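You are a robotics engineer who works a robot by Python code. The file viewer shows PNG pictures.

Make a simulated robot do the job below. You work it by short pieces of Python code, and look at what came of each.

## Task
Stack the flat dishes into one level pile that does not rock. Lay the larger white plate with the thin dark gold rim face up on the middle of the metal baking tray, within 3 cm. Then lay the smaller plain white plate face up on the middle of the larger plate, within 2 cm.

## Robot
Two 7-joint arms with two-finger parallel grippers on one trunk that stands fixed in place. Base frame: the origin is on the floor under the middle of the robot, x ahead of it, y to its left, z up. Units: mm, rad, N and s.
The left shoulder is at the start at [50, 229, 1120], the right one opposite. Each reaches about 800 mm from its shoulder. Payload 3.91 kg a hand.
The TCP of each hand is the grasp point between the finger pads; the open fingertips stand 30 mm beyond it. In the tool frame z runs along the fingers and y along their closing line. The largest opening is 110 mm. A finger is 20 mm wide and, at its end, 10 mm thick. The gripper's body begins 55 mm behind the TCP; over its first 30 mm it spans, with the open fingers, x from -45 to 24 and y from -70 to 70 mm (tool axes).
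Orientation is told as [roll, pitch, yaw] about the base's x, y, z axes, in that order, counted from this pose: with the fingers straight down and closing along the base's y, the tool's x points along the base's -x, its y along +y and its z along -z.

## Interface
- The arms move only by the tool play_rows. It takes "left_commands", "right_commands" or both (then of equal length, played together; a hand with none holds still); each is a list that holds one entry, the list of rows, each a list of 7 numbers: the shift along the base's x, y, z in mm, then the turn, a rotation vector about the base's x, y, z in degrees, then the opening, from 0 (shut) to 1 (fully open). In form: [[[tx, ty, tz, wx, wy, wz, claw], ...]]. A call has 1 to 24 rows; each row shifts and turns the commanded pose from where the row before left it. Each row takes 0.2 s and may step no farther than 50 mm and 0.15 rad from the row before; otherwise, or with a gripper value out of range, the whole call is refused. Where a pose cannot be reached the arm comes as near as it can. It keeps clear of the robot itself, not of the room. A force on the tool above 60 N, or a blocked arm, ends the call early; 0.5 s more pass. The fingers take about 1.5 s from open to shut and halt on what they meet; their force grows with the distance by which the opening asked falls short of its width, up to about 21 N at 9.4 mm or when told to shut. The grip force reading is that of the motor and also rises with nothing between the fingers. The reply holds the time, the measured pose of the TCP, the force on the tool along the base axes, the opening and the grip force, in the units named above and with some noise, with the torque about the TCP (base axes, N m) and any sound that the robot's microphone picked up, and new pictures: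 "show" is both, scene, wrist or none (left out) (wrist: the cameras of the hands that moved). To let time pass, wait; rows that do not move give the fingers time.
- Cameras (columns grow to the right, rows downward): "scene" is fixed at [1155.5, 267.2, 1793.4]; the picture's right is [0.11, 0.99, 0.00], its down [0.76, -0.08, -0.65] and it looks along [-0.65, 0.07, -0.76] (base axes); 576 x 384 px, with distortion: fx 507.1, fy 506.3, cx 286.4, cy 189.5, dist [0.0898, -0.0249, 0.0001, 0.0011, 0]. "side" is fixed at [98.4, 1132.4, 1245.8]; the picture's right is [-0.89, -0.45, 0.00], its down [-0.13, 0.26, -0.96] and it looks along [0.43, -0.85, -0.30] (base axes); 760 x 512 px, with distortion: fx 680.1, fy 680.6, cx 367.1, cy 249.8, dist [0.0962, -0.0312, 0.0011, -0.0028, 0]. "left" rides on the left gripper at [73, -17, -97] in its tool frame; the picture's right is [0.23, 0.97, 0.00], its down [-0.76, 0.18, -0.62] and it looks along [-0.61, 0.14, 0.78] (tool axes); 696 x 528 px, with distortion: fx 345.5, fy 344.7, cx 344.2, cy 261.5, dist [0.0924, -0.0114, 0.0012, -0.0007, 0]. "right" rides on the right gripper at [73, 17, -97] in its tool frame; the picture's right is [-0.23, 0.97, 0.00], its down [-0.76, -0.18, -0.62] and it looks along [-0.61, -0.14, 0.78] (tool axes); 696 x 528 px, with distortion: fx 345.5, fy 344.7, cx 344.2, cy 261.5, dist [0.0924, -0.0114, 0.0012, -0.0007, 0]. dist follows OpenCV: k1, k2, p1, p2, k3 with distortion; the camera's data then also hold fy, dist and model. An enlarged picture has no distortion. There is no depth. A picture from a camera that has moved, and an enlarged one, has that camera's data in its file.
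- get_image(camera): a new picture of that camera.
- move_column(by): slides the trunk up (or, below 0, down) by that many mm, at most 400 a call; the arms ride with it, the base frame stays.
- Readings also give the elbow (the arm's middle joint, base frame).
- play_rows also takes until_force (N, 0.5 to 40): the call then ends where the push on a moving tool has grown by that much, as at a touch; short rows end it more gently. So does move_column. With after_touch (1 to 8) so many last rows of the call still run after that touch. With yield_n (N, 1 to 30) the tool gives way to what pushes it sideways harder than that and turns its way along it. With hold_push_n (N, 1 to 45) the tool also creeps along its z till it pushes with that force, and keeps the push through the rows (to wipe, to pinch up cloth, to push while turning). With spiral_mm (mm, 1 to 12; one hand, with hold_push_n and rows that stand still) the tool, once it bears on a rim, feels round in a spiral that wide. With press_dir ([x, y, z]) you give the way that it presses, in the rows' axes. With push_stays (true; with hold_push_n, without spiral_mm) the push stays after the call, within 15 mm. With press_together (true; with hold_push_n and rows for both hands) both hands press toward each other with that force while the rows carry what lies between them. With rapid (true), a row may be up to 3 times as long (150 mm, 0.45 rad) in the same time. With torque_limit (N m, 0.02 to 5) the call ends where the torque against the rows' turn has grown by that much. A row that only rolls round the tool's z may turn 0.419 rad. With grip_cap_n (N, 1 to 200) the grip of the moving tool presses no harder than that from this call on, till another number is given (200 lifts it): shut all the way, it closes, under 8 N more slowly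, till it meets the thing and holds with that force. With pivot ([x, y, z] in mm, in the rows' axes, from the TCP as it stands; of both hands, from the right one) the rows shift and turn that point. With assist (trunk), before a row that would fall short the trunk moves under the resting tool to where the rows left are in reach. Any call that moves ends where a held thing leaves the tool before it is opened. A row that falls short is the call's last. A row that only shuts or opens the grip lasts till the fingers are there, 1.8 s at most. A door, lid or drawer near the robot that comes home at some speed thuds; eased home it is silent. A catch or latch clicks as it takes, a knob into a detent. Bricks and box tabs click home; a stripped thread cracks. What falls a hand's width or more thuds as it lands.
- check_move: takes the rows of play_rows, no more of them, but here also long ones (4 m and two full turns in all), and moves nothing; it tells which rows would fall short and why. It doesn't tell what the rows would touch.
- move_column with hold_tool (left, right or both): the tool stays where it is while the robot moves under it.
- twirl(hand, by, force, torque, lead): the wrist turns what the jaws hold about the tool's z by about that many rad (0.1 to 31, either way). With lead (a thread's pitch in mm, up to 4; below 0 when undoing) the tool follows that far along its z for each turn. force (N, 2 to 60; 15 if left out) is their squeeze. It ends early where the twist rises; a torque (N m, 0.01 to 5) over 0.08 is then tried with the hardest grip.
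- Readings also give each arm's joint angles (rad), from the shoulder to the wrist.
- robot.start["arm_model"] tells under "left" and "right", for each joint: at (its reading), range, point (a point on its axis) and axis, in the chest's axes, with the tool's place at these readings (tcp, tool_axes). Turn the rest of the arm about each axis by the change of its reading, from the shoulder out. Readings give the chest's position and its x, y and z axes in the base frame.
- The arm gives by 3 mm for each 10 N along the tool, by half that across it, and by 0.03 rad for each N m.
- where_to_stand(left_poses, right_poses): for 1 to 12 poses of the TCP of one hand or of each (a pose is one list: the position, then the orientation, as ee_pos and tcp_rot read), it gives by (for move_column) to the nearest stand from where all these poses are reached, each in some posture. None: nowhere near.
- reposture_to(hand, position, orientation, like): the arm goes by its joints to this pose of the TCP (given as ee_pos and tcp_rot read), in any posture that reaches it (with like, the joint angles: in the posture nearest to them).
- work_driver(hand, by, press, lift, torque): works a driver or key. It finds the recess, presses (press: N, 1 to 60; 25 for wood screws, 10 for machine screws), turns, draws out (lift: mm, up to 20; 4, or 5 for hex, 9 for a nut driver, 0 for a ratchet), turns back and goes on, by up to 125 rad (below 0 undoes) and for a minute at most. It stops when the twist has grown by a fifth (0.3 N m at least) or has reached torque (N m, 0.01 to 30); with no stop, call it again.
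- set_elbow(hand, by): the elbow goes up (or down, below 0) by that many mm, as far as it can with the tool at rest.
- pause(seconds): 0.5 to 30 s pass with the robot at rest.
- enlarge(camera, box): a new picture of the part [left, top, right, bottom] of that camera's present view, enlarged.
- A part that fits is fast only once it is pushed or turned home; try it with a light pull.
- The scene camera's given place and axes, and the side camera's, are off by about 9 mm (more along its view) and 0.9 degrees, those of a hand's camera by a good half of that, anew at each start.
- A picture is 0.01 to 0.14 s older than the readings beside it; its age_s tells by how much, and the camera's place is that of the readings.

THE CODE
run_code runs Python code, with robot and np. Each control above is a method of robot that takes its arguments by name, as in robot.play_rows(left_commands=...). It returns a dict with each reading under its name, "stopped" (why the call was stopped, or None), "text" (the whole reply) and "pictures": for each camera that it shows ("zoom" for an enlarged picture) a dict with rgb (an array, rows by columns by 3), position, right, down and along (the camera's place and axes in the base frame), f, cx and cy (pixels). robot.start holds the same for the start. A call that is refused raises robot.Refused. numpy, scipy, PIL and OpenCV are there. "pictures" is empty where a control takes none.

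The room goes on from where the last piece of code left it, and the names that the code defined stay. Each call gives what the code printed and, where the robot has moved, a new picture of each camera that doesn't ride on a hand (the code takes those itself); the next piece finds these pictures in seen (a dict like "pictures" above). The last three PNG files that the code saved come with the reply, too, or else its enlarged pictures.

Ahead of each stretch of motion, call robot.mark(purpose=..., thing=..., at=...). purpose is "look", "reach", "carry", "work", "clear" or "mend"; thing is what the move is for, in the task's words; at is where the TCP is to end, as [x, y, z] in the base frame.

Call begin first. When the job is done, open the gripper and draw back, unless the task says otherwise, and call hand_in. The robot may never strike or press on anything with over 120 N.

Request:
begin()

```text
The code runs in /workdir/runs/start0.
t: 0.0
left_ee_pos: [278.0, 310.7, 1198.8]
left_tcp_rot: [0.001, -0.001, -0.002]
left_force: [0.2, 0.5, 0.4]
left_ft_torque: [-0.02, 0.0, 0.02]
left_gripper_width: 110.0
left_grip_force: 0.1
left_joint angles: [0.084, 2.135, 0.59, 2.005, -0.744, 1.838, -2.436]
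left_elbow: [53.5, 485.1, 1294.9]
right_ee_pos: [408.1, 77.3, 1164.1]
right_tcp_rot: [0.0, 0.001, 0.0]
right_force: [-0.2, 0.1, 0.9]
right_ft_torque: [0.02, 0.0, 0.01]
right_gripper_width: 110.3
right_grip_force: 0.0
right_joint angles: [1.962, -0.061, -1.292, 1.192, -1.281, 1.936, -1.78]
right_elbow: [333.7, -192.1, 1240.2]
trunk travel left (down, up): [-340.0, 163.0]
chest position: [1.2, -0.4, 1118.8]
chest axes: [[1.0, 0.0002, 0.0], [-0.0002, 1.0, 0.0], [0.0, 0.0, 1.0]]
at 0 s; pictures: scene, side
```

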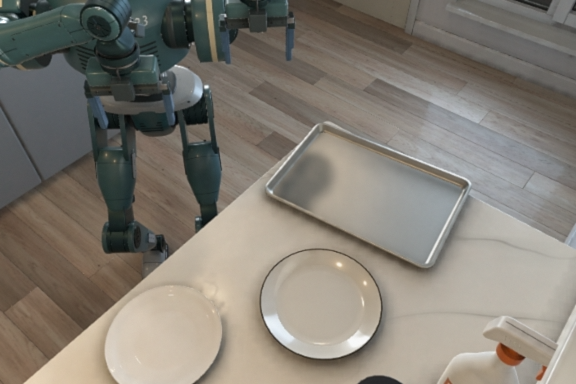

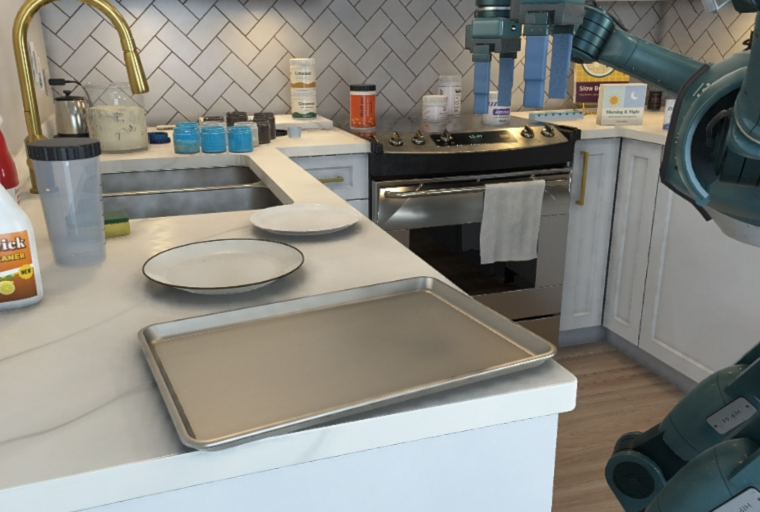

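```python
import numpy as np, cv2
from PIL import Image
print(robot.start.keys())
print(robot.start['arm_model'])
for k,v in robot.start['pictures'].items():
    print(k,{a:b for a,b in v.items() if a!='rgb'})
def save(p,n,s=1):
    im=Image.fromarray(np.asarray(p['rgb']).astype(np.uint8))
    if s!=1: im=im.resize((int(im.width*s),int(im.height*s)),Image.LANCZOS)
    im.save(n)
Z={}
for n,c,b in [('s_big','scene',[245,235,400,370]),('d_big','side',[130,210,320,320]),('d_small','side',[235,185,375,255])]:
    r=robot.enlarge(camera=c,box=b)
    Z[n]=r['pictures']['zoom']
    print(n,Z[n]['rgb'].shape,{a:b for a,b in Z[n].items() if a!='rgb'})
    save(Z[n],n+'.png')
```

```text
dict_keys(['stopped', 'text', 't', 'left_ee_pos', 'left_tcp_rot', 'left_force', 'left_ft_torque', 'left_gripper_width', 'left_grip_force', 'left_joint angles', 'left_elbow', 'right_ee_pos', 'right_tcp_rot', 'right_force', 'right_ft_torque', 'right_gripper_width', 'right_grip_force', 'right_joint angles', 'right_elbow', 'trunk travel left (down, up)', 'chest position', 'chest axes', 'pictures', 'arm_model'])
{'left': {'at': [0.08447, 2.13489, 0.58992, 2.00469, -0.74351, 1.8387, -2.43578], 'range': [[-1.15192, 2.96706], [-0.40143, 2.56563], [-2.56563, 2.56563], [0.03491, 2.51327], [-2.86234, 2.86234], [-2.00713, 2.00713], [-3.00197, 3.00197]], 'point': [[50.0, 164.6, 0.0], [50.0, 229.0, 0.0], [45.8, 307.6, 49.5], [51.8, 485.0, 175.9], [128.1, 437.8, 215.5], [277.9, 310.3, 269.5], [277.9, 310.3, 214.5]], 'axis': [[0.0, -1.0, 0.0], [0.9964, 0.0, 0.0845], [0.0452, -0.8451, -0.5327], [0.6136, 0.4443, -0.6528], [-0.7343, 0.6251, -0.2647], [0.6482, 0.7615, 0.0], [0.0, 0.0001, 1.0]], 'slides': [False, False, False, False, False, False, False], 'tcp': [277.9, 310.3, 79.5], 'tool_axes': [[-1.0, -0.0005, 0.0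], [-0.0005, 1.0, -0.0001], [0.0, -0.0001, -1.0]]}, 'right': {'at': [1.96105, -0.06039, -1.29067, 1.19258, -1.28125, 1.93609, -1.77936], 'range': [[-1.15192, 2.96706], [-0.40143, 2.56563], [-2.56563, 2.56563], [0.03491, 2.51327], [-2.86234, 2.86234], [-2.00713, 2.00713], [-3.00197, 3.00197]], 'point': [[50.0, -164.6, 0.0], [50.0, -229.0, 0.0], [135.9, -223.4, 35.3], [333.0, -191.1, 122.4], [369.9, -109.3, 162.0], [409.3, 77.1, 234.9], [409.3, 77.1, 179.9]], 'axis': [[0.0, -1.0, 0.0], [0.3804, 0.0, -0.9248], [0.9231, 0.0603, 0.3797], [-0.3502, -0.276, 0.8951], [0.1932, 0.9138, 0.3573], [-0.9784, 0.2069, 0.0], [0.0, 0.0001, -1.0]], 'slides': [False, False, False, False, False, False, False], 'tcp': [409.3, 77.1, 44.9], 'tool_axes': [[-1.0, -0.0002, 0.0], [-0.0002, 1.0, 0.0001], [0.0, 0.0001, -1.0]]}}
scene {'position': array([1155.5,  267.2, 1793.4]), 'right': array([0.1051, 0.9945, 0.    ]), 'down': array([ 0.7552, -0.0798, -0.6507]), 'along': array([-0.647 ,  0.0684, -0.7594]), 'f': 507.1, 'cx': 286.4, 'cy': 189.5, 'fy': 506.3, 'dist': array([ 0.0898, -0.0249,  0.0001,  0.0011,  0.    ]), 'model': 'radial', 'age_s': 0.116}
right {'position': array([ 337.1,   93.8, 1262.5]), 'right': array([2.263e-01, 9.740e-01, 6.000e-04]), 'down': array([ 0.7613, -0.1773,  0.6237]), 'along': array([ 0.6076, -0.1407, -0.7817]), 'f': 345.5, 'cx': 344.2, 'cy': 261.5, 'fy': 344.7, 'dist': array([ 0.0924, -0.0114,  0.0012, -0.0007,  0.    ]), 'model': 'radial', 'age_s': 0.12}
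left {'position': array([ 204.6,  293.7, 1295.6]), 'right': array([-0.2293,  0.9734, -0.0014]), 'down': array([0.7604, 0.1801, 0.6241]), 'along': array([ 0.6077,  0.1421, -0.7814]), 'f': 345.5, 'cx': 344.2, 'cy': 261.5, 'fy': 344.7, 'dist': array([ 0.0924, -0.0114,  0.0012, -0.0007,  0.    ]), 'model': 'radial', 'age_s': 0.107}
side {'position': array([  98.4, 1132.4, 1245.8]), 'right': array([-0.892, -0.452,  0.   ]), 'down': array([-0.1339,  0.2642, -0.9551]), 'along': array([ 0.4317, -0.852 , -0.2961]), 'f': 680.1, 'cx': 367.1, 'cy': 249.8, 'fy': 680.6, 'dist': array([ 0.0962, -0.0312,  0.0011, -0.0028,  0.    ]), 'model': 'radial', 'age_s': 0.124}
s_big (384, 576, 3) {'position': array([1155.5,  267.2, 1793.4]), 'right': array([0.1051, 0.9945, 0.    ]), 'down': array([ 0.7552, -0.0798, -0.6507]), 'along': array([-0.647 ,  0.0684, -0.7594]), 'f': 1459.3, 'cx': 184.9, 'cy': -130.5, 'age_s': 0.116}
d_big (511, 760, 3) {'position': array([  98.4, 1132.4, 1245.8]), 'right': array([-0.892, -0.452,  0.   ]), 'down': array([-0.1339,  0.2642, -0.9551]), 'along': array([ 0.4317, -0.852 , -0.2961]), 'f': 2766.3, 'cx': 951.0, 'cy': 193.8, 'age_s': 0.124}
d_small (511, 760, 3) {'position': array([  98.4, 1132.4, 1245.8]), 'right': array([-0.892, -0.452,  0.   ]), 'down': array([-0.1339,  0.2642, -0.9551]), 'along': array([ 0.4317, -0.852 , -0.2961]), 'f': 3710.5, 'cx': 716.7, 'cy': 417.7, 'age_s': 0.124}
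at 0 s; pictures: s_big.png, d_big.png, d_small.png
```

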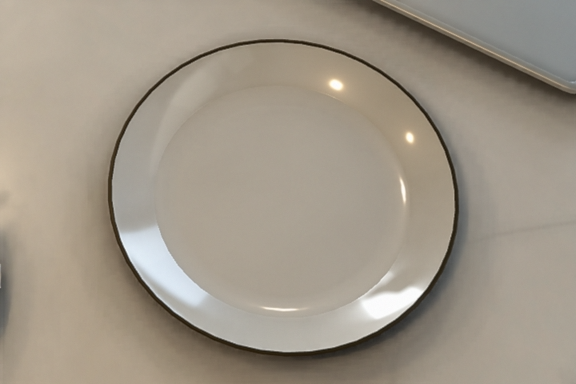

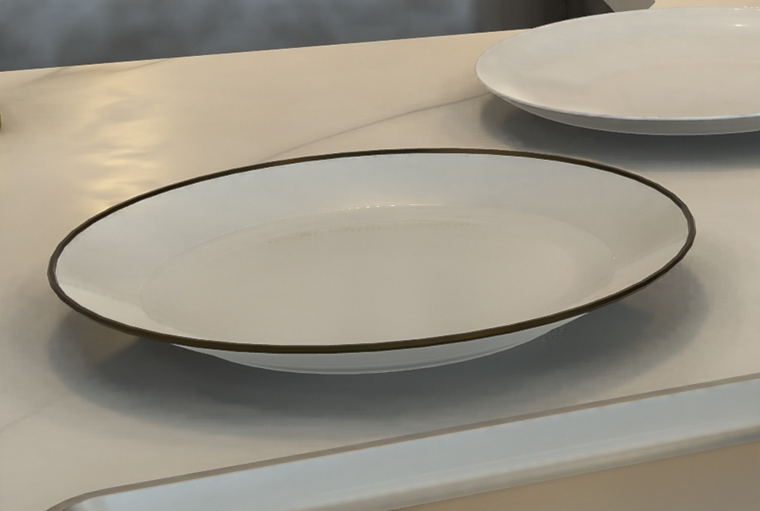

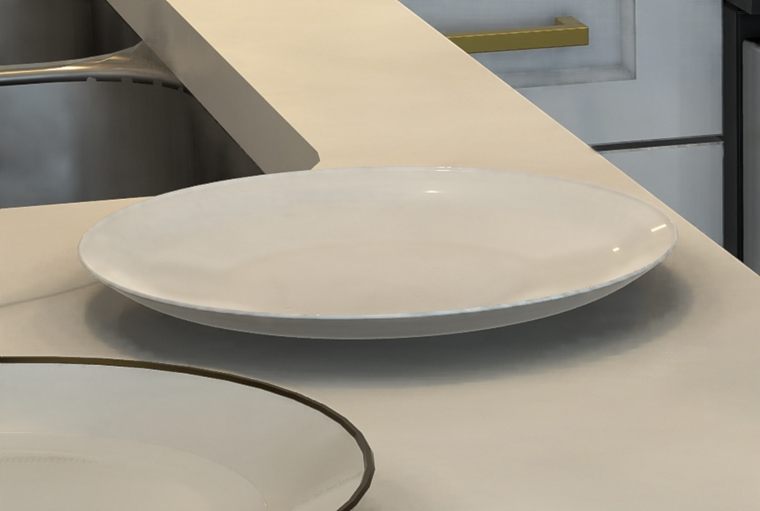

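```python
P0=robot.start['pictures']
save(P0['left'],'l0.png',1.5);save(P0['right'],'r0.png',1.5)
r=robot.enlarge(camera='scene',box=[85,270,245,384]);Z['s_small']=r['pictures']['zoom'];save(Z['s_small'],'s_small.png')
```

```text
at 0 s; pictures: l0.png, r0.png, s_small.png
```

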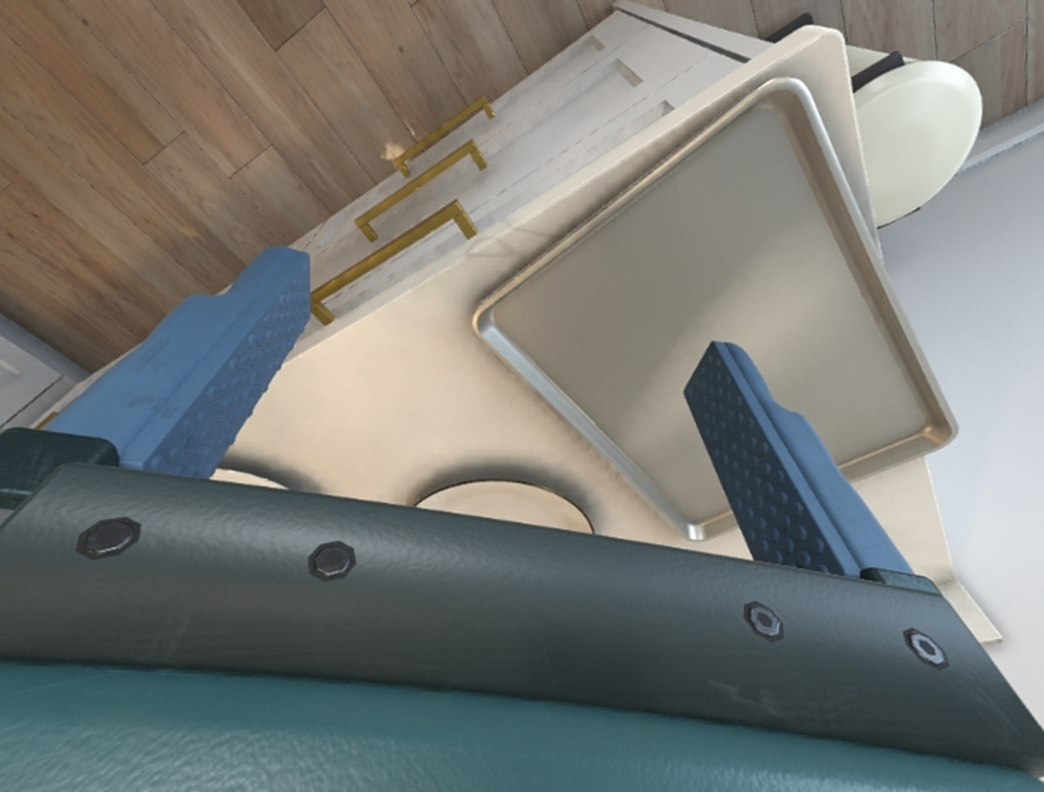

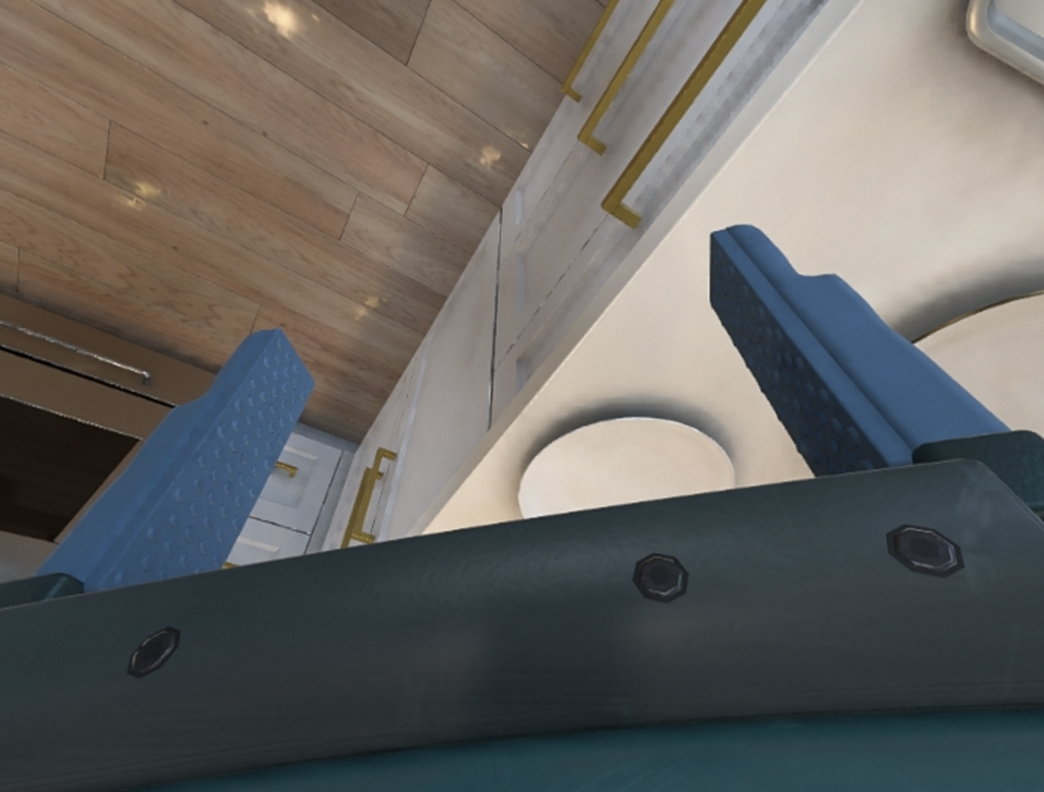

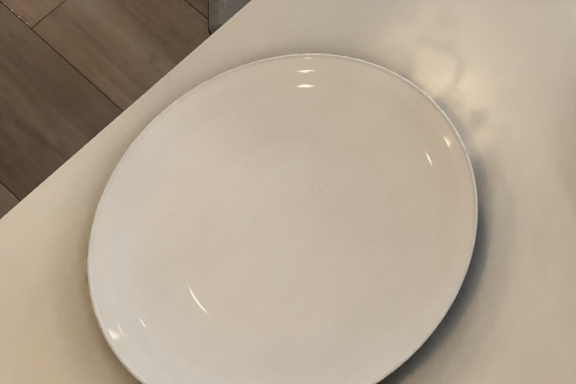

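```python
for n,c,b in [('s_tray','scene',[250,115,490,275]),('d_tray','side',[125,220,575,490]),('l_tray','left',[290,10,696,380])]:
    r=robot.enlarge(camera=c,box=b)
    Z[n]=r['pictures']['zoom']
    print(n,Z[n]['rgb'].shape,{a:b for a,b in Z[n].items() if a!='rgb'})
    save(Z[n],n+'.png',2)
```

```text
s_tray (384, 576, 3) {'position': array([1155.5,  267.2, 1793.4]), 'right': array([0.1051, 0.9945, 0.    ]), 'down': array([ 0.7552, -0.0798, -0.6507]), 'along': array([-0.647 ,  0.0684, -0.7594]), 'f': 1218.4, 'cx': 90.6, 'cy': 178.8, 'age_s': 0.116}
d_tray (511, 760, 3) {'position': array([  98.4, 1132.4, 1245.8]), 'right': array([-0.892, -0.452,  0.   ]), 'down': array([-0.1339,  0.2642, -0.9551]), 'along': array([ 0.4317, -0.852 , -0.2961]), 'f': 1160.8, 'cx': 407.2, 'cy': 78.5, 'age_s': 0.124}
l_tray (524, 696, 3) {'position': array([ 204.6,  293.7, 1295.6]), 'right': array([-0.2293,  0.9734, -0.0014]), 'down': array([0.7604, 0.1801, 0.6241]), 'along': array([ 0.6077,  0.1421, -0.7814]), 'f': 503.9, 'cx': 197.7, 'cy': 352.7, 'age_s': 0.107}
at 0 s; pictures: s_tray.png, d_tray.png, l_tray.png
```

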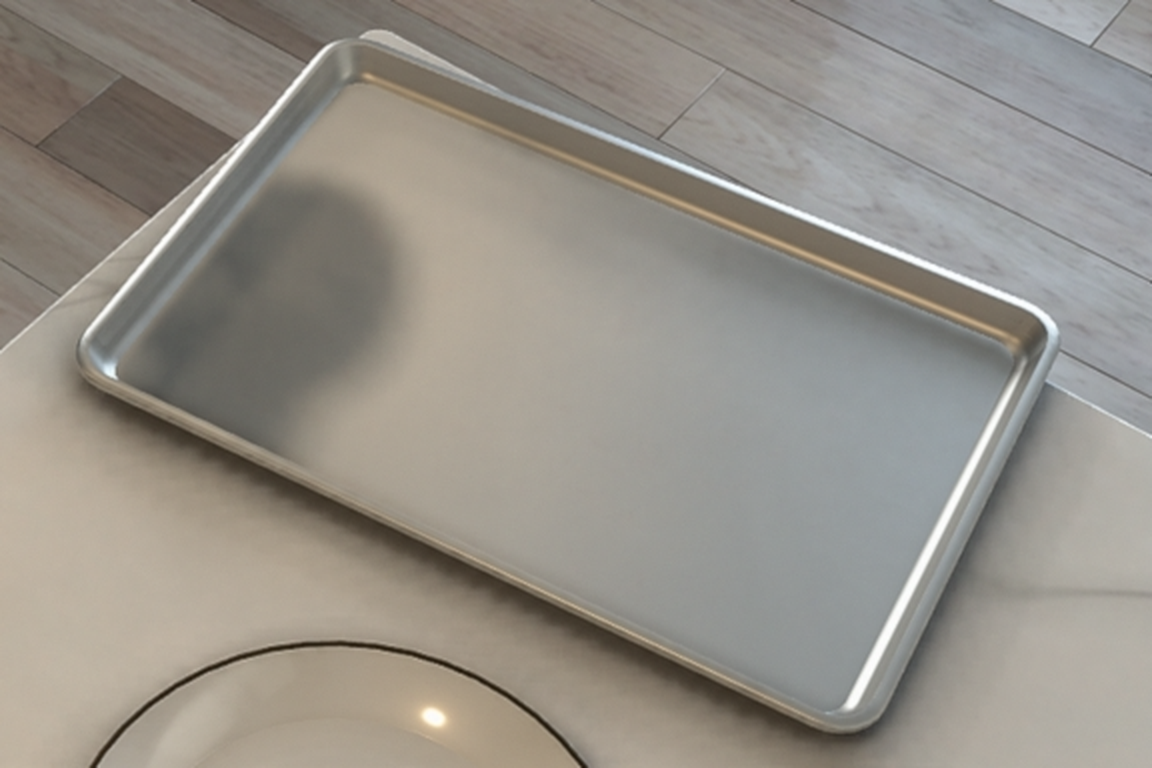

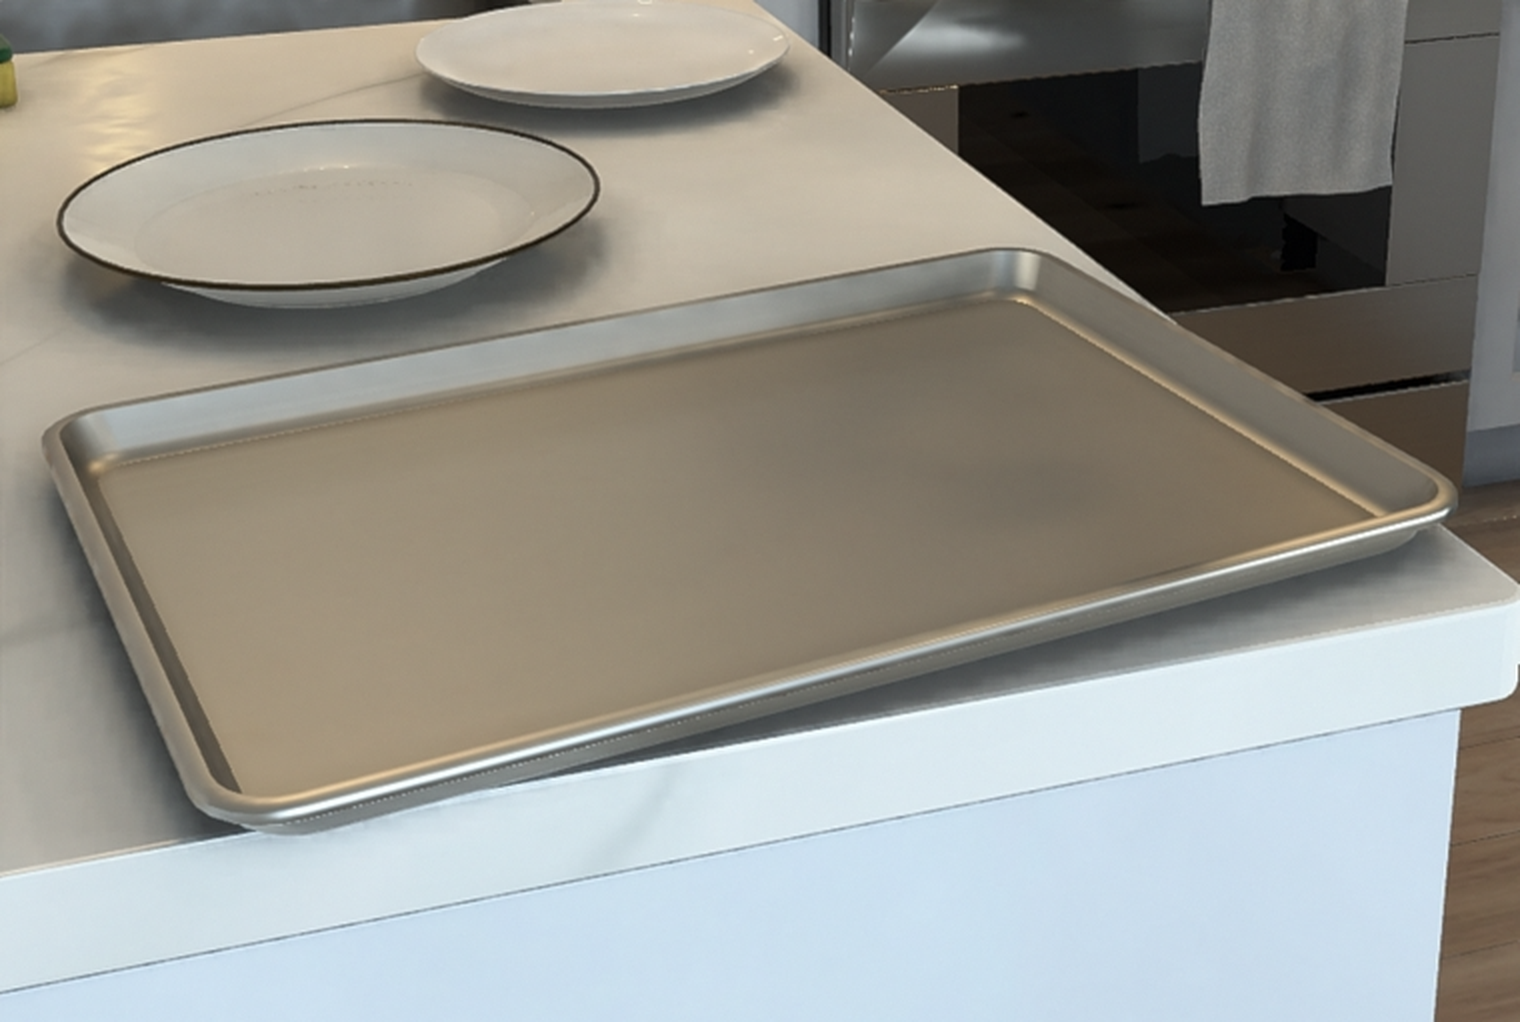

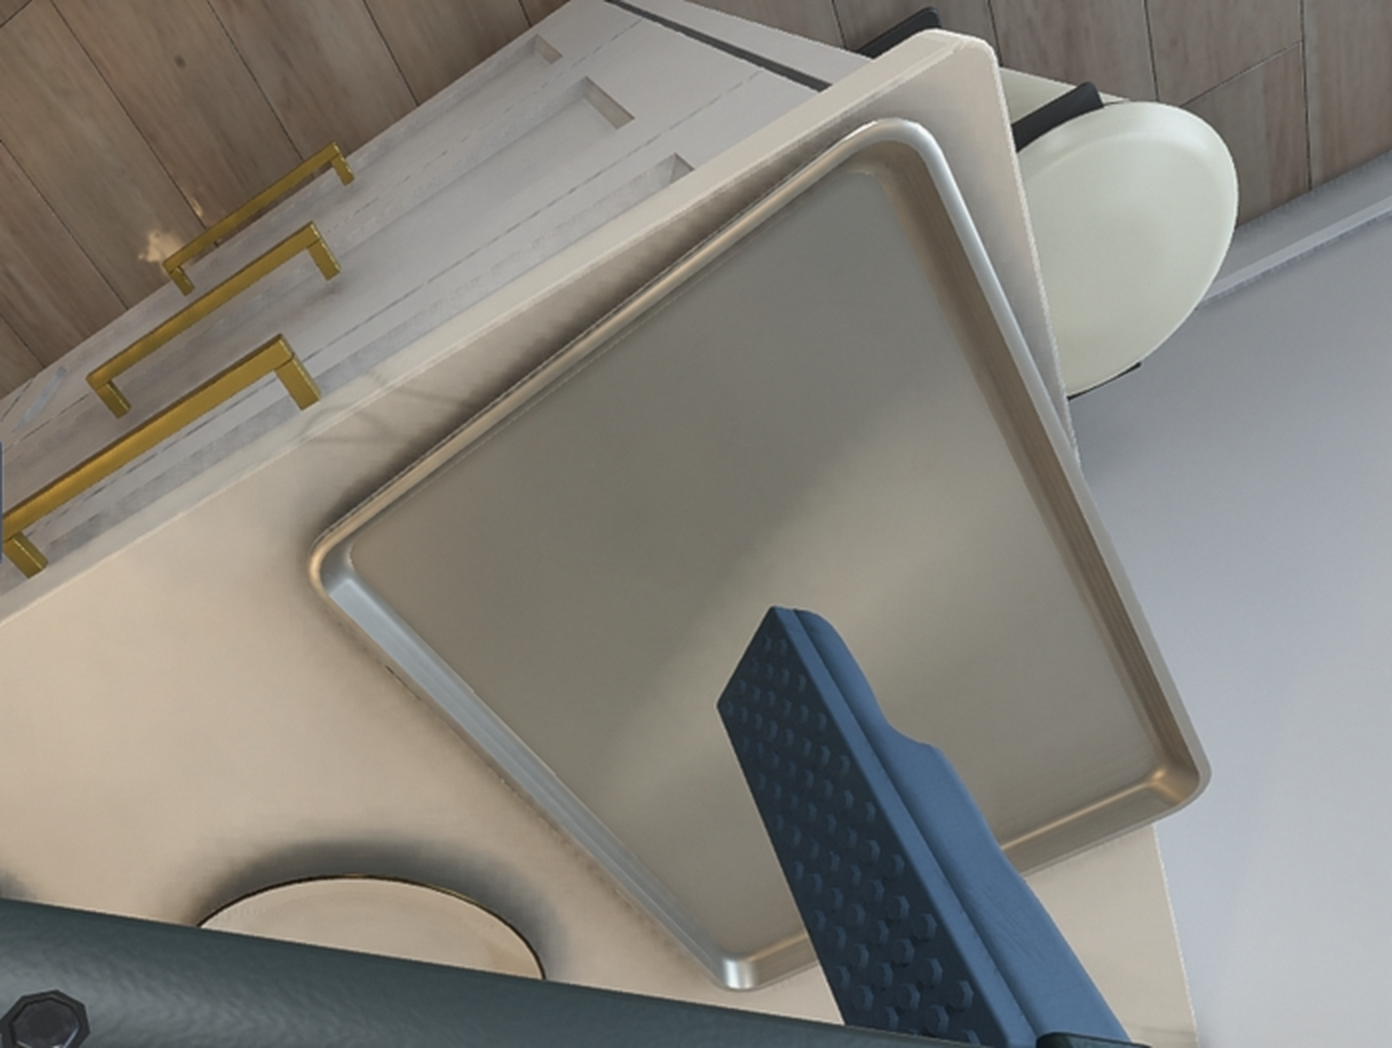

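```python
from scipy.optimize import least_squares
from scipy.spatial.transform import Rotation as Rot
from scipy.ndimage import map_coordinates, gaussian_filter
np.set_printoptions(precision=2,suppress=True,linewidth=160)
def camR(p): 
    M=np.array([p['right'],p['down'],p['along']],float).T
    u,s,vt=np.linalg.svd(M); return u@vt
def norm_pts(p,uv):
    uv=np.atleast_2d(np.array(uv,float))
    K=np.array([[p['f'],0,p['cx']],[0,p.get('fy',p['f']),p['cy']],[0,0,1]])
    d=np.array(p.get('dist',np.zeros(5)),float)
    return cv2.undistortPoints(uv.reshape(-1,1,2),K,d).reshape(-1,2)
def pose(p,c=None):
    R=camR(p);o=np.array(p['position'],float)
    if c is not None:
        o=o+R@c[:3]; R=R@Rot.from_rotvec(c[3:]).as_matrix()
    return o,R
def rays(p,uv,c=None):
    n=norm_pts(p,uv);o,R=pose(p,c)
    d=np.c_[n,np.ones(len(n))]@R.T
    return o,d/np.linalg.norm(d,axis=1)[:,None]
def onz(p,uv,z,c=None):
    o,d=rays(p,uv,c);t=(z-o[2])/d[:,2];return o+d*t[:,None]
def proj(p,X,c=None):
    o,R=pose(p,c);Y=(np.atleast_2d(X)-o)@R
    K=np.array([[p['f'],0,p['cx']],[0,p.get('fy',p['f']),p['cy']],[0,0,1]])
    d=np.array(p.get('dist',np.zeros(5)),float)
    return cv2.projectPoints(Y.astype(float).reshape(-1,1,3),np.zeros(3),np.zeros(3),K,d)[0].reshape(-1,2)
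def tri(obs):
    A=np.zeros((3,3));b=np.zeros(3);L=[]
    for ob in obs:
        o,d=rays(*ob);d=d[0];M=np.eye(3)-np.outer(d,d);A+=M;b+=M@o;L.append((o,M))
    X=np.linalg.solve(A,b);return X,[np.linalg.norm(M@(X-o)) for o,M in L]
h=lambda u,v:((u+.5)/2-.5,(v+.5)/2-.5)
for s,d,l in [((78,365),(1020,248),(311,565)),((343,40),(1456,505),(898,118)),((1056,322),(215,815),(1209,790)),((856,731),(48,425),(730,989))]:
    print(tri([(Z['s_tray'],h(*s)),(Z['d_tray'],h(*d)),(Z['l_tray'],h(*l))]))
print('corner',tri([(Z['s_tray'],h(375,31)),(Z['d_tray'],h(1519,597)),(Z['l_tray'],h(975,40))]))
big_s=[(109,190),(273,40),(457,208),(293,353),(140,102),(400,87),(160,300),(425,292)]
big_d=[(50,272),(692,227),(330,349),(420,151),(150,335),(600,299),(200,178),(620,172)]
for z in (920,930,940,950):
    for p,pts in ((Z['s_big'],big_s),(Z['d_big'],big_d)):
        X=onz(p,pts,z)
        r=least_squares(lambda q:np.hypot(X[:,0]-q[0],X[:,1]-q[1])-q[2],[X[:,0].mean(),X[:,1].mean(),100])
        print(z,r.x,np.abs(r.fun).max())
```

```text
(array([423.17, 302.82, 932.87]), [np.float64(6.56099685110682), np.float64(2.2743462673055848), np.float64(5.5533317965005295)])
(array([217.63, 455.61, 932.74]), [np.float64(5.351863951092799), np.float64(3.6364025985371318), np.float64(4.073053425801888)])
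(array([444.94, 761.  , 931.4 ]), [np.float64(4.579186129476957), np.float64(3.8599079149889253), np.float64(1.9395271172008794)])
(array([652.75, 603.63, 929.29]), [np.float64(4.053778697987194), np.float64(3.628159712089213), np.float64(1.2876957638735058)])
corner (array([193.5 , 476.36, 915.94]), [np.float64(4.40431810960402), np.float64(3.010956251892196), np.float64(3.479598352614307)])
920 [692.45 381.36 114.88] 0.7918595840518066
920 [741.18 344.43 118.3 ] 2.895227552976806
930 [697.75 380.06 113.56] 0.7827931815409244
930 [721.45 368.62 114.67] 2.8063623727642693
940 [703.05 378.75 112.24] 0.7737267793571903
940 [701.72 392.8  111.04] 2.7174971939207353
950 [708.35 377.44 110.93] 0.7646603770683953
950 [681.99 416.99 107.41] 2.6286320153230918
at 0 s; pictures: none, as the robot has not moved
```

```python
def Rtool(rpy): return Rot.from_euler('xyz',rpy).as_matrix()@np.diag([-1.,1,-1])
S=robot.start
def fingerpts(S,hand):
    R=Rtool(S[hand+'_tcp_rot']);p=np.array(S[hand+'_ee_pos']);w=S[hand+'_gripper_width']/2
    return np.array([p+R@np.array([x,s*(w+t),30]) for s in (-1,1) for t in (0,10) for x in (-10,10)])
def overlay(p,Xs,name,s=2,c=None,cols=None):
    im=cv2.resize(np.asarray(p['rgb']).astype(np.uint8),None,fx=s,fy=s,interpolation=cv2.INTER_CUBIC)
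    if not isinstance(Xs,list): Xs=[Xs]
    cols=cols or [(255,0,0),(0,255,0),(0,120,255),(255,255,0),(255,0,255),(0,255,255)]
    for X,col in zip(Xs,cols):
        o,R=pose(p,c);X=np.atleast_2d(X);X=X[((X-o)@R)[:,2]>5]
        if not len(X): continue
        for u in proj(p,X,c):
            q=(u+.5)*s-.5
            if np.all(np.abs(q)<5000): cv2.circle(im,(int(round(q[0])),int(round(q[1]))),2,col,-1)
    Image.fromarray(im).save(name)
for n,c,b in [('s_rf','scene',[75,70,195,150]),('s_lf','scene',[200,0,320,80]),('d_f','side',[450,25,595,122])]:
    r=robot.enlarge(camera=c,box=b)
    Z[n]=r['pictures']['zoom']
    overlay(Z[n],[fingerpts(S,'left'),fingerpts(S,'right')],n+'.png')
    print(n,[((proj(Z[n],fingerpts(S,hh))+.5)*2-.5).round().tolist() for hh in ('left','right')])
```

```text
s_rf [[[1533.0, -25.0], [1529.0, -81.0], [1486.0, -22.0], [1483.0, -78.0], [2049.0, -58.0], [2039.0, -113.0], [2095.0, -61.0], [2085.0, -116.0]], [[386.0, 593.0], [397.0, 525.0], [334.0, 597.0], [346.0, 528.0], [951.0, 553.0], [955.0, 486.0], [1002.0, 550.0], [1005.0, 482.0]]]
s_lf [[[344.0, 643.0], [341.0, 587.0], [297.0, 646.0], [294.0, 590.0], [862.0, 611.0], [852.0, 556.0], [908.0, 608.0], [898.0, 553.0]], [[-806.0, 1264.0], [-795.0, 1195.0], [-858.0, 1267.0], [-846.0, 1199.0], [-239.0, 1223.0], [-235.0, 1156.0], [-188.0, 1220.0], [-185.0, 1152.0]]]
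d_f [[[1052.0, 809.0], [1224.0, 816.0], [1071.0, 802.0], [1241.0, 809.0], [814.0, 892.0], [1005.0, 901.0], [790.0, 900.0], [983.0, 910.0]], [[526.0, 880.0], [653.0, 886.0], [545.0, 875.0], [671.0, 880.0], [304.0, 950.0], [440.0, 957.0], [281.0, 957.0], [419.0, 964.0]]]
at 0 s; pictures: s_rf.png, s_lf.png, d_f.png
```

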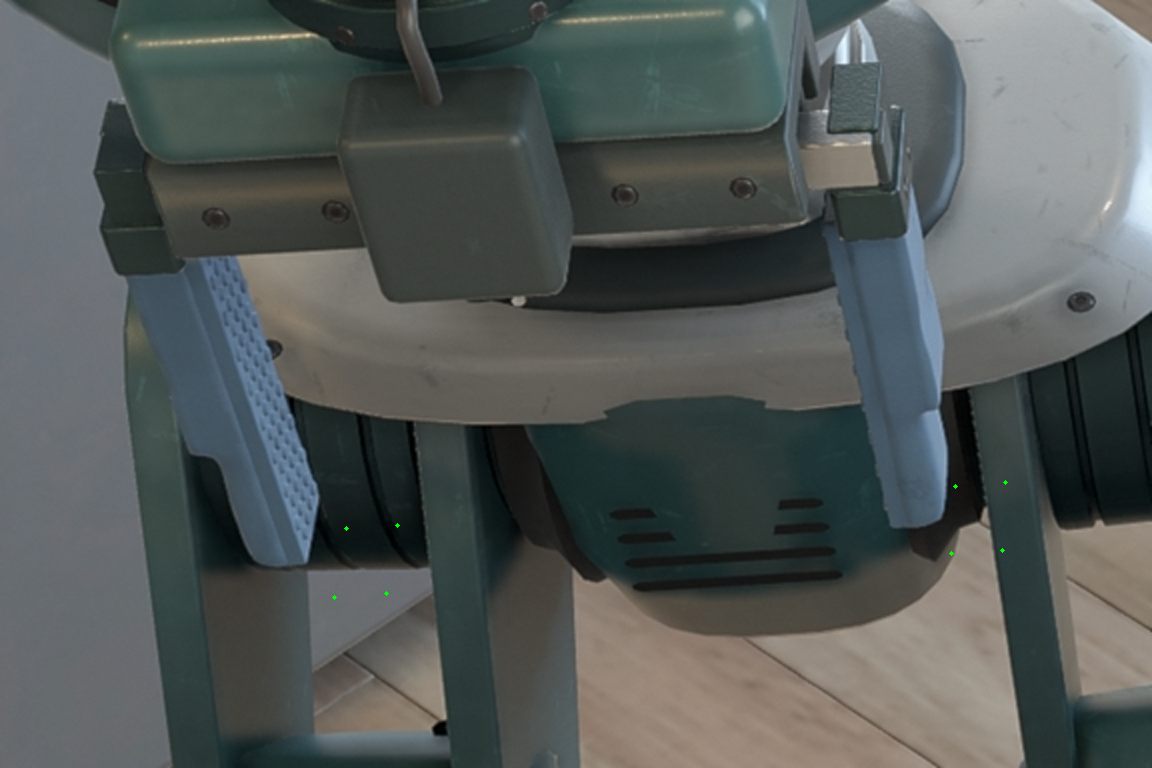

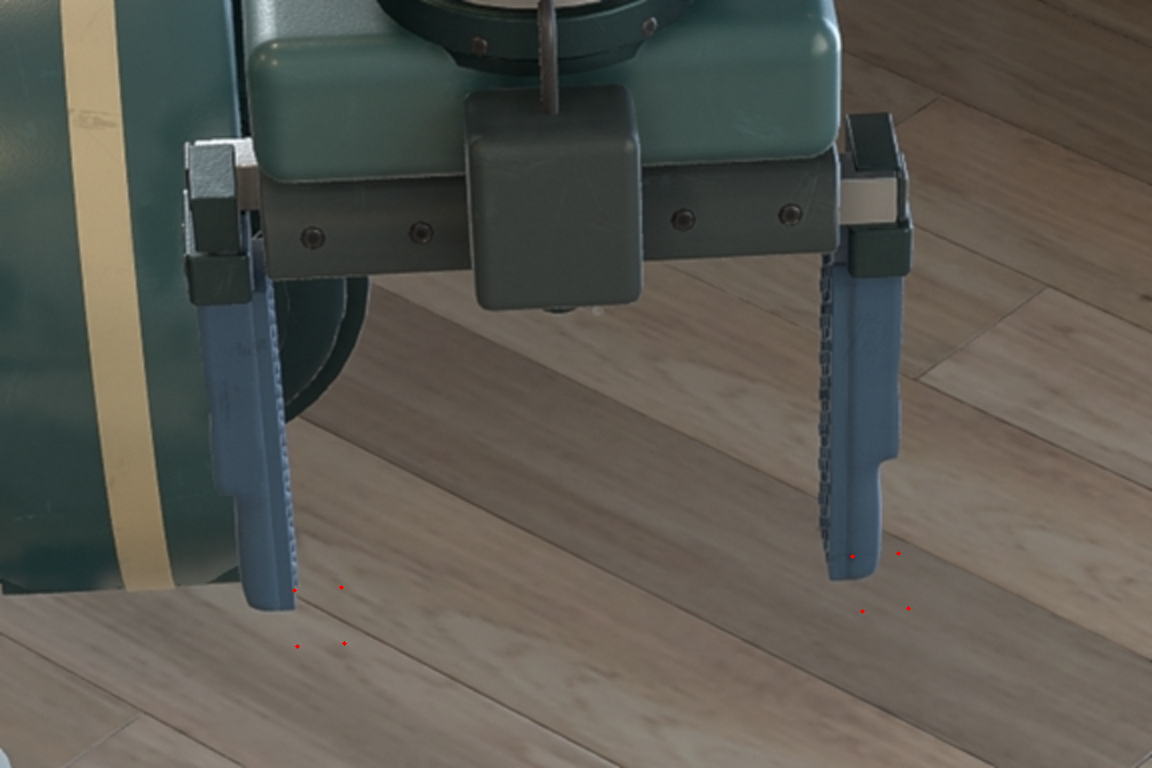

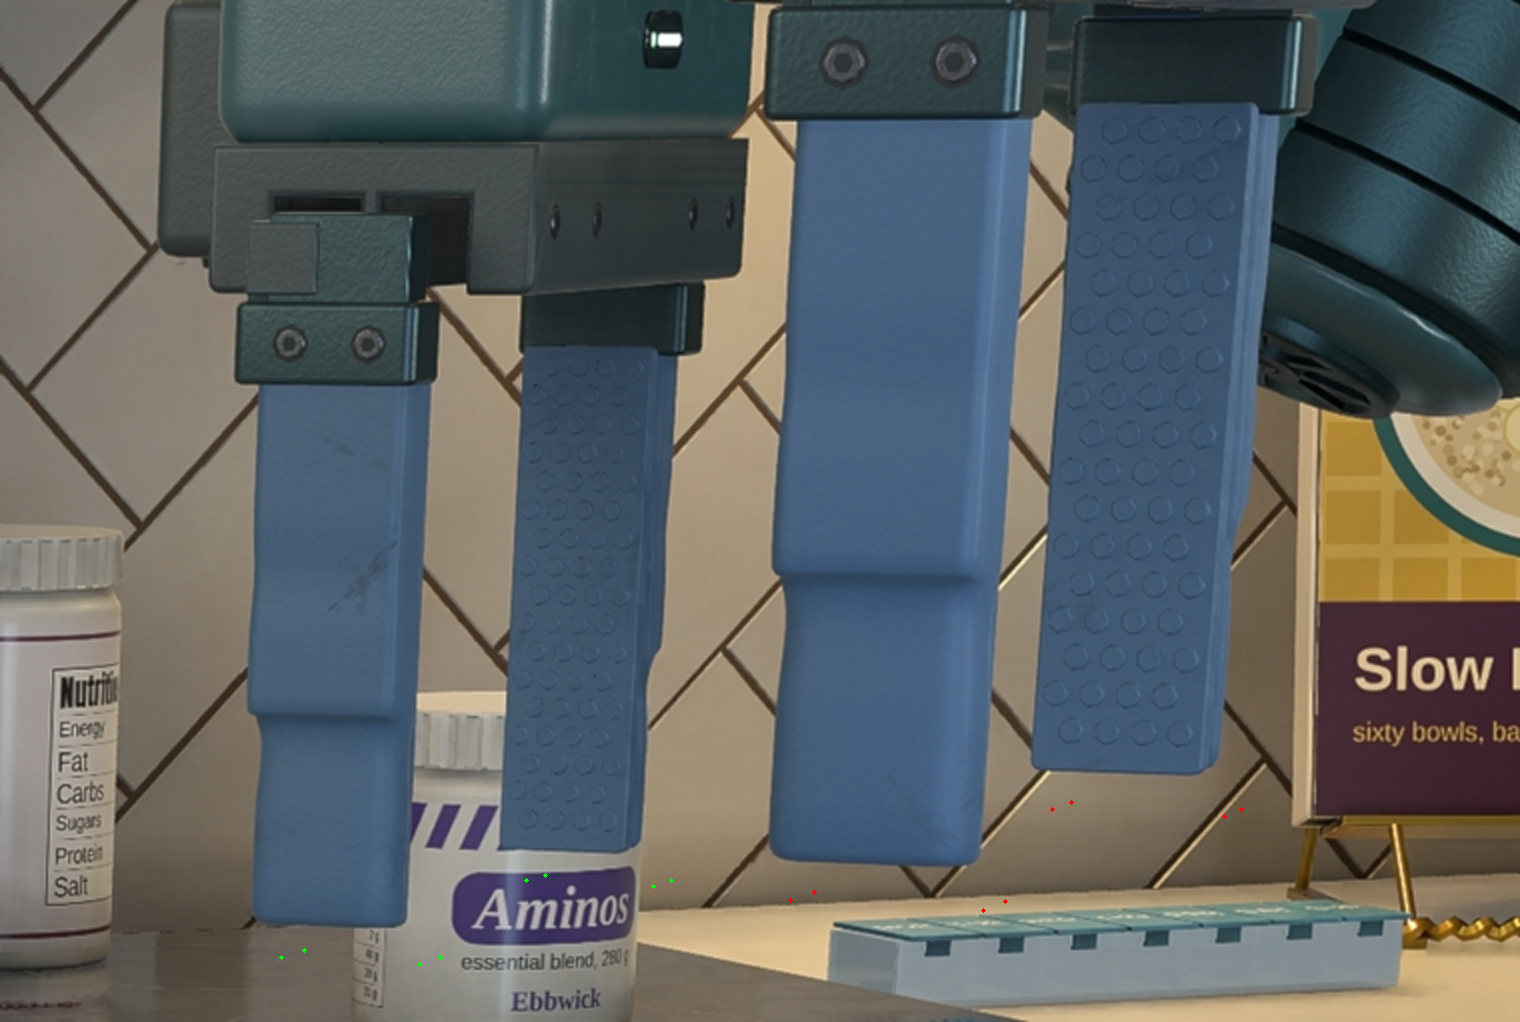

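```python
def gray(p): return np.asarray(p['rgb']).astype(float).mean(2)
def refine_ellipse(p,pts,mode,n=72,rng=5,arc=None):
    e=cv2.fitEllipse(np.array(pts,np.float32));(cx,cy),(a,b),an=e;an=np.radians(an)
    g=gaussian_filter(gray(p),0.8);out=[]
    Rm=np.array([[np.cos(an),-np.sin(an)],[np.sin(an),np.cos(an)]])
    for t in np.linspace(0,2*np.pi,n,endpoint=False):
        q=np.array([cx,cy])+Rm@np.array([a/2*np.cos(t),b/2*np.sin(t)]);nn=Rm@np.array([np.cos(t)/a,np.sin(t)/b]);nn/=np.linalg.norm(nn)
        s=np.arange(-rng,rng+.01,.25);Q=q+s[:,None]*nn
        if Q.min()<1 or Q[:,0].max()>g.shape[1]-2 or Q[:,1].max()>g.shape[0]-2: continue
        v=map_coordinates(g,[Q[:,1],Q[:,0]],order=1)
        i=np.argmin(v) if mode=='dark' else np.argmax(np.abs(np.gradient(gaussian_filter(v,2))))
        out.append(Q[i])
    return np.array(out)
E={}
E['s_big']=refine_ellipse(Z['s_big'],big_s,'dark');E['s_big']=refine_ellipse(Z['s_big'],E['s_big'],'dark',n=36)
E['d_big']=refine_ellipse(Z['d_big'],big_d,'dark');E['d_big']=refine_ellipse(Z['d_big'],E['d_big'],'dark',n=36)
sm_s=[(88,262),(305,53),(478,212),(140,383),(382,380),(130,146),(420,90),(200,84),(450,305),(100,325)]
sm_d=[(79,250),(678,235),(420,167),(340,318),(200,185),(570,181),(150,299),(600,286),(500,307),(110,214)]
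E['s_small']=refine_ellipse(Z['s_small'],sm_s,'edge',n=36,rng=3)
E['d_small']=np.array(sm_d,float)
def drawpts(p,pts,name,s=2):
    im=cv2.resize(np.asarray(p['rgb']).astype(np.uint8),None,fx=s,fy=s,interpolation=cv2.INTER_CUBIC)
    for u in pts:
        q=(np.array(u)+.5)*s-.5;cv2.circle(im,(int(round(q[0])),int(round(q[1]))),2,(255,0,0),-1)
    Image.fromarray(im).save(name)
drawpts(Z['s_small'],E['s_small'],'a.png');drawpts(Z['d_small'],E['d_small'],'b.png')
r=robot.enlarge(camera='right',box=[320,170,696,370]);Z['r_pl']=r['pictures']['zoom'];save(Z['r_pl'],'c.png',2)
```

```text
at 0 s; pictures: a.png, b.png, c.png
```

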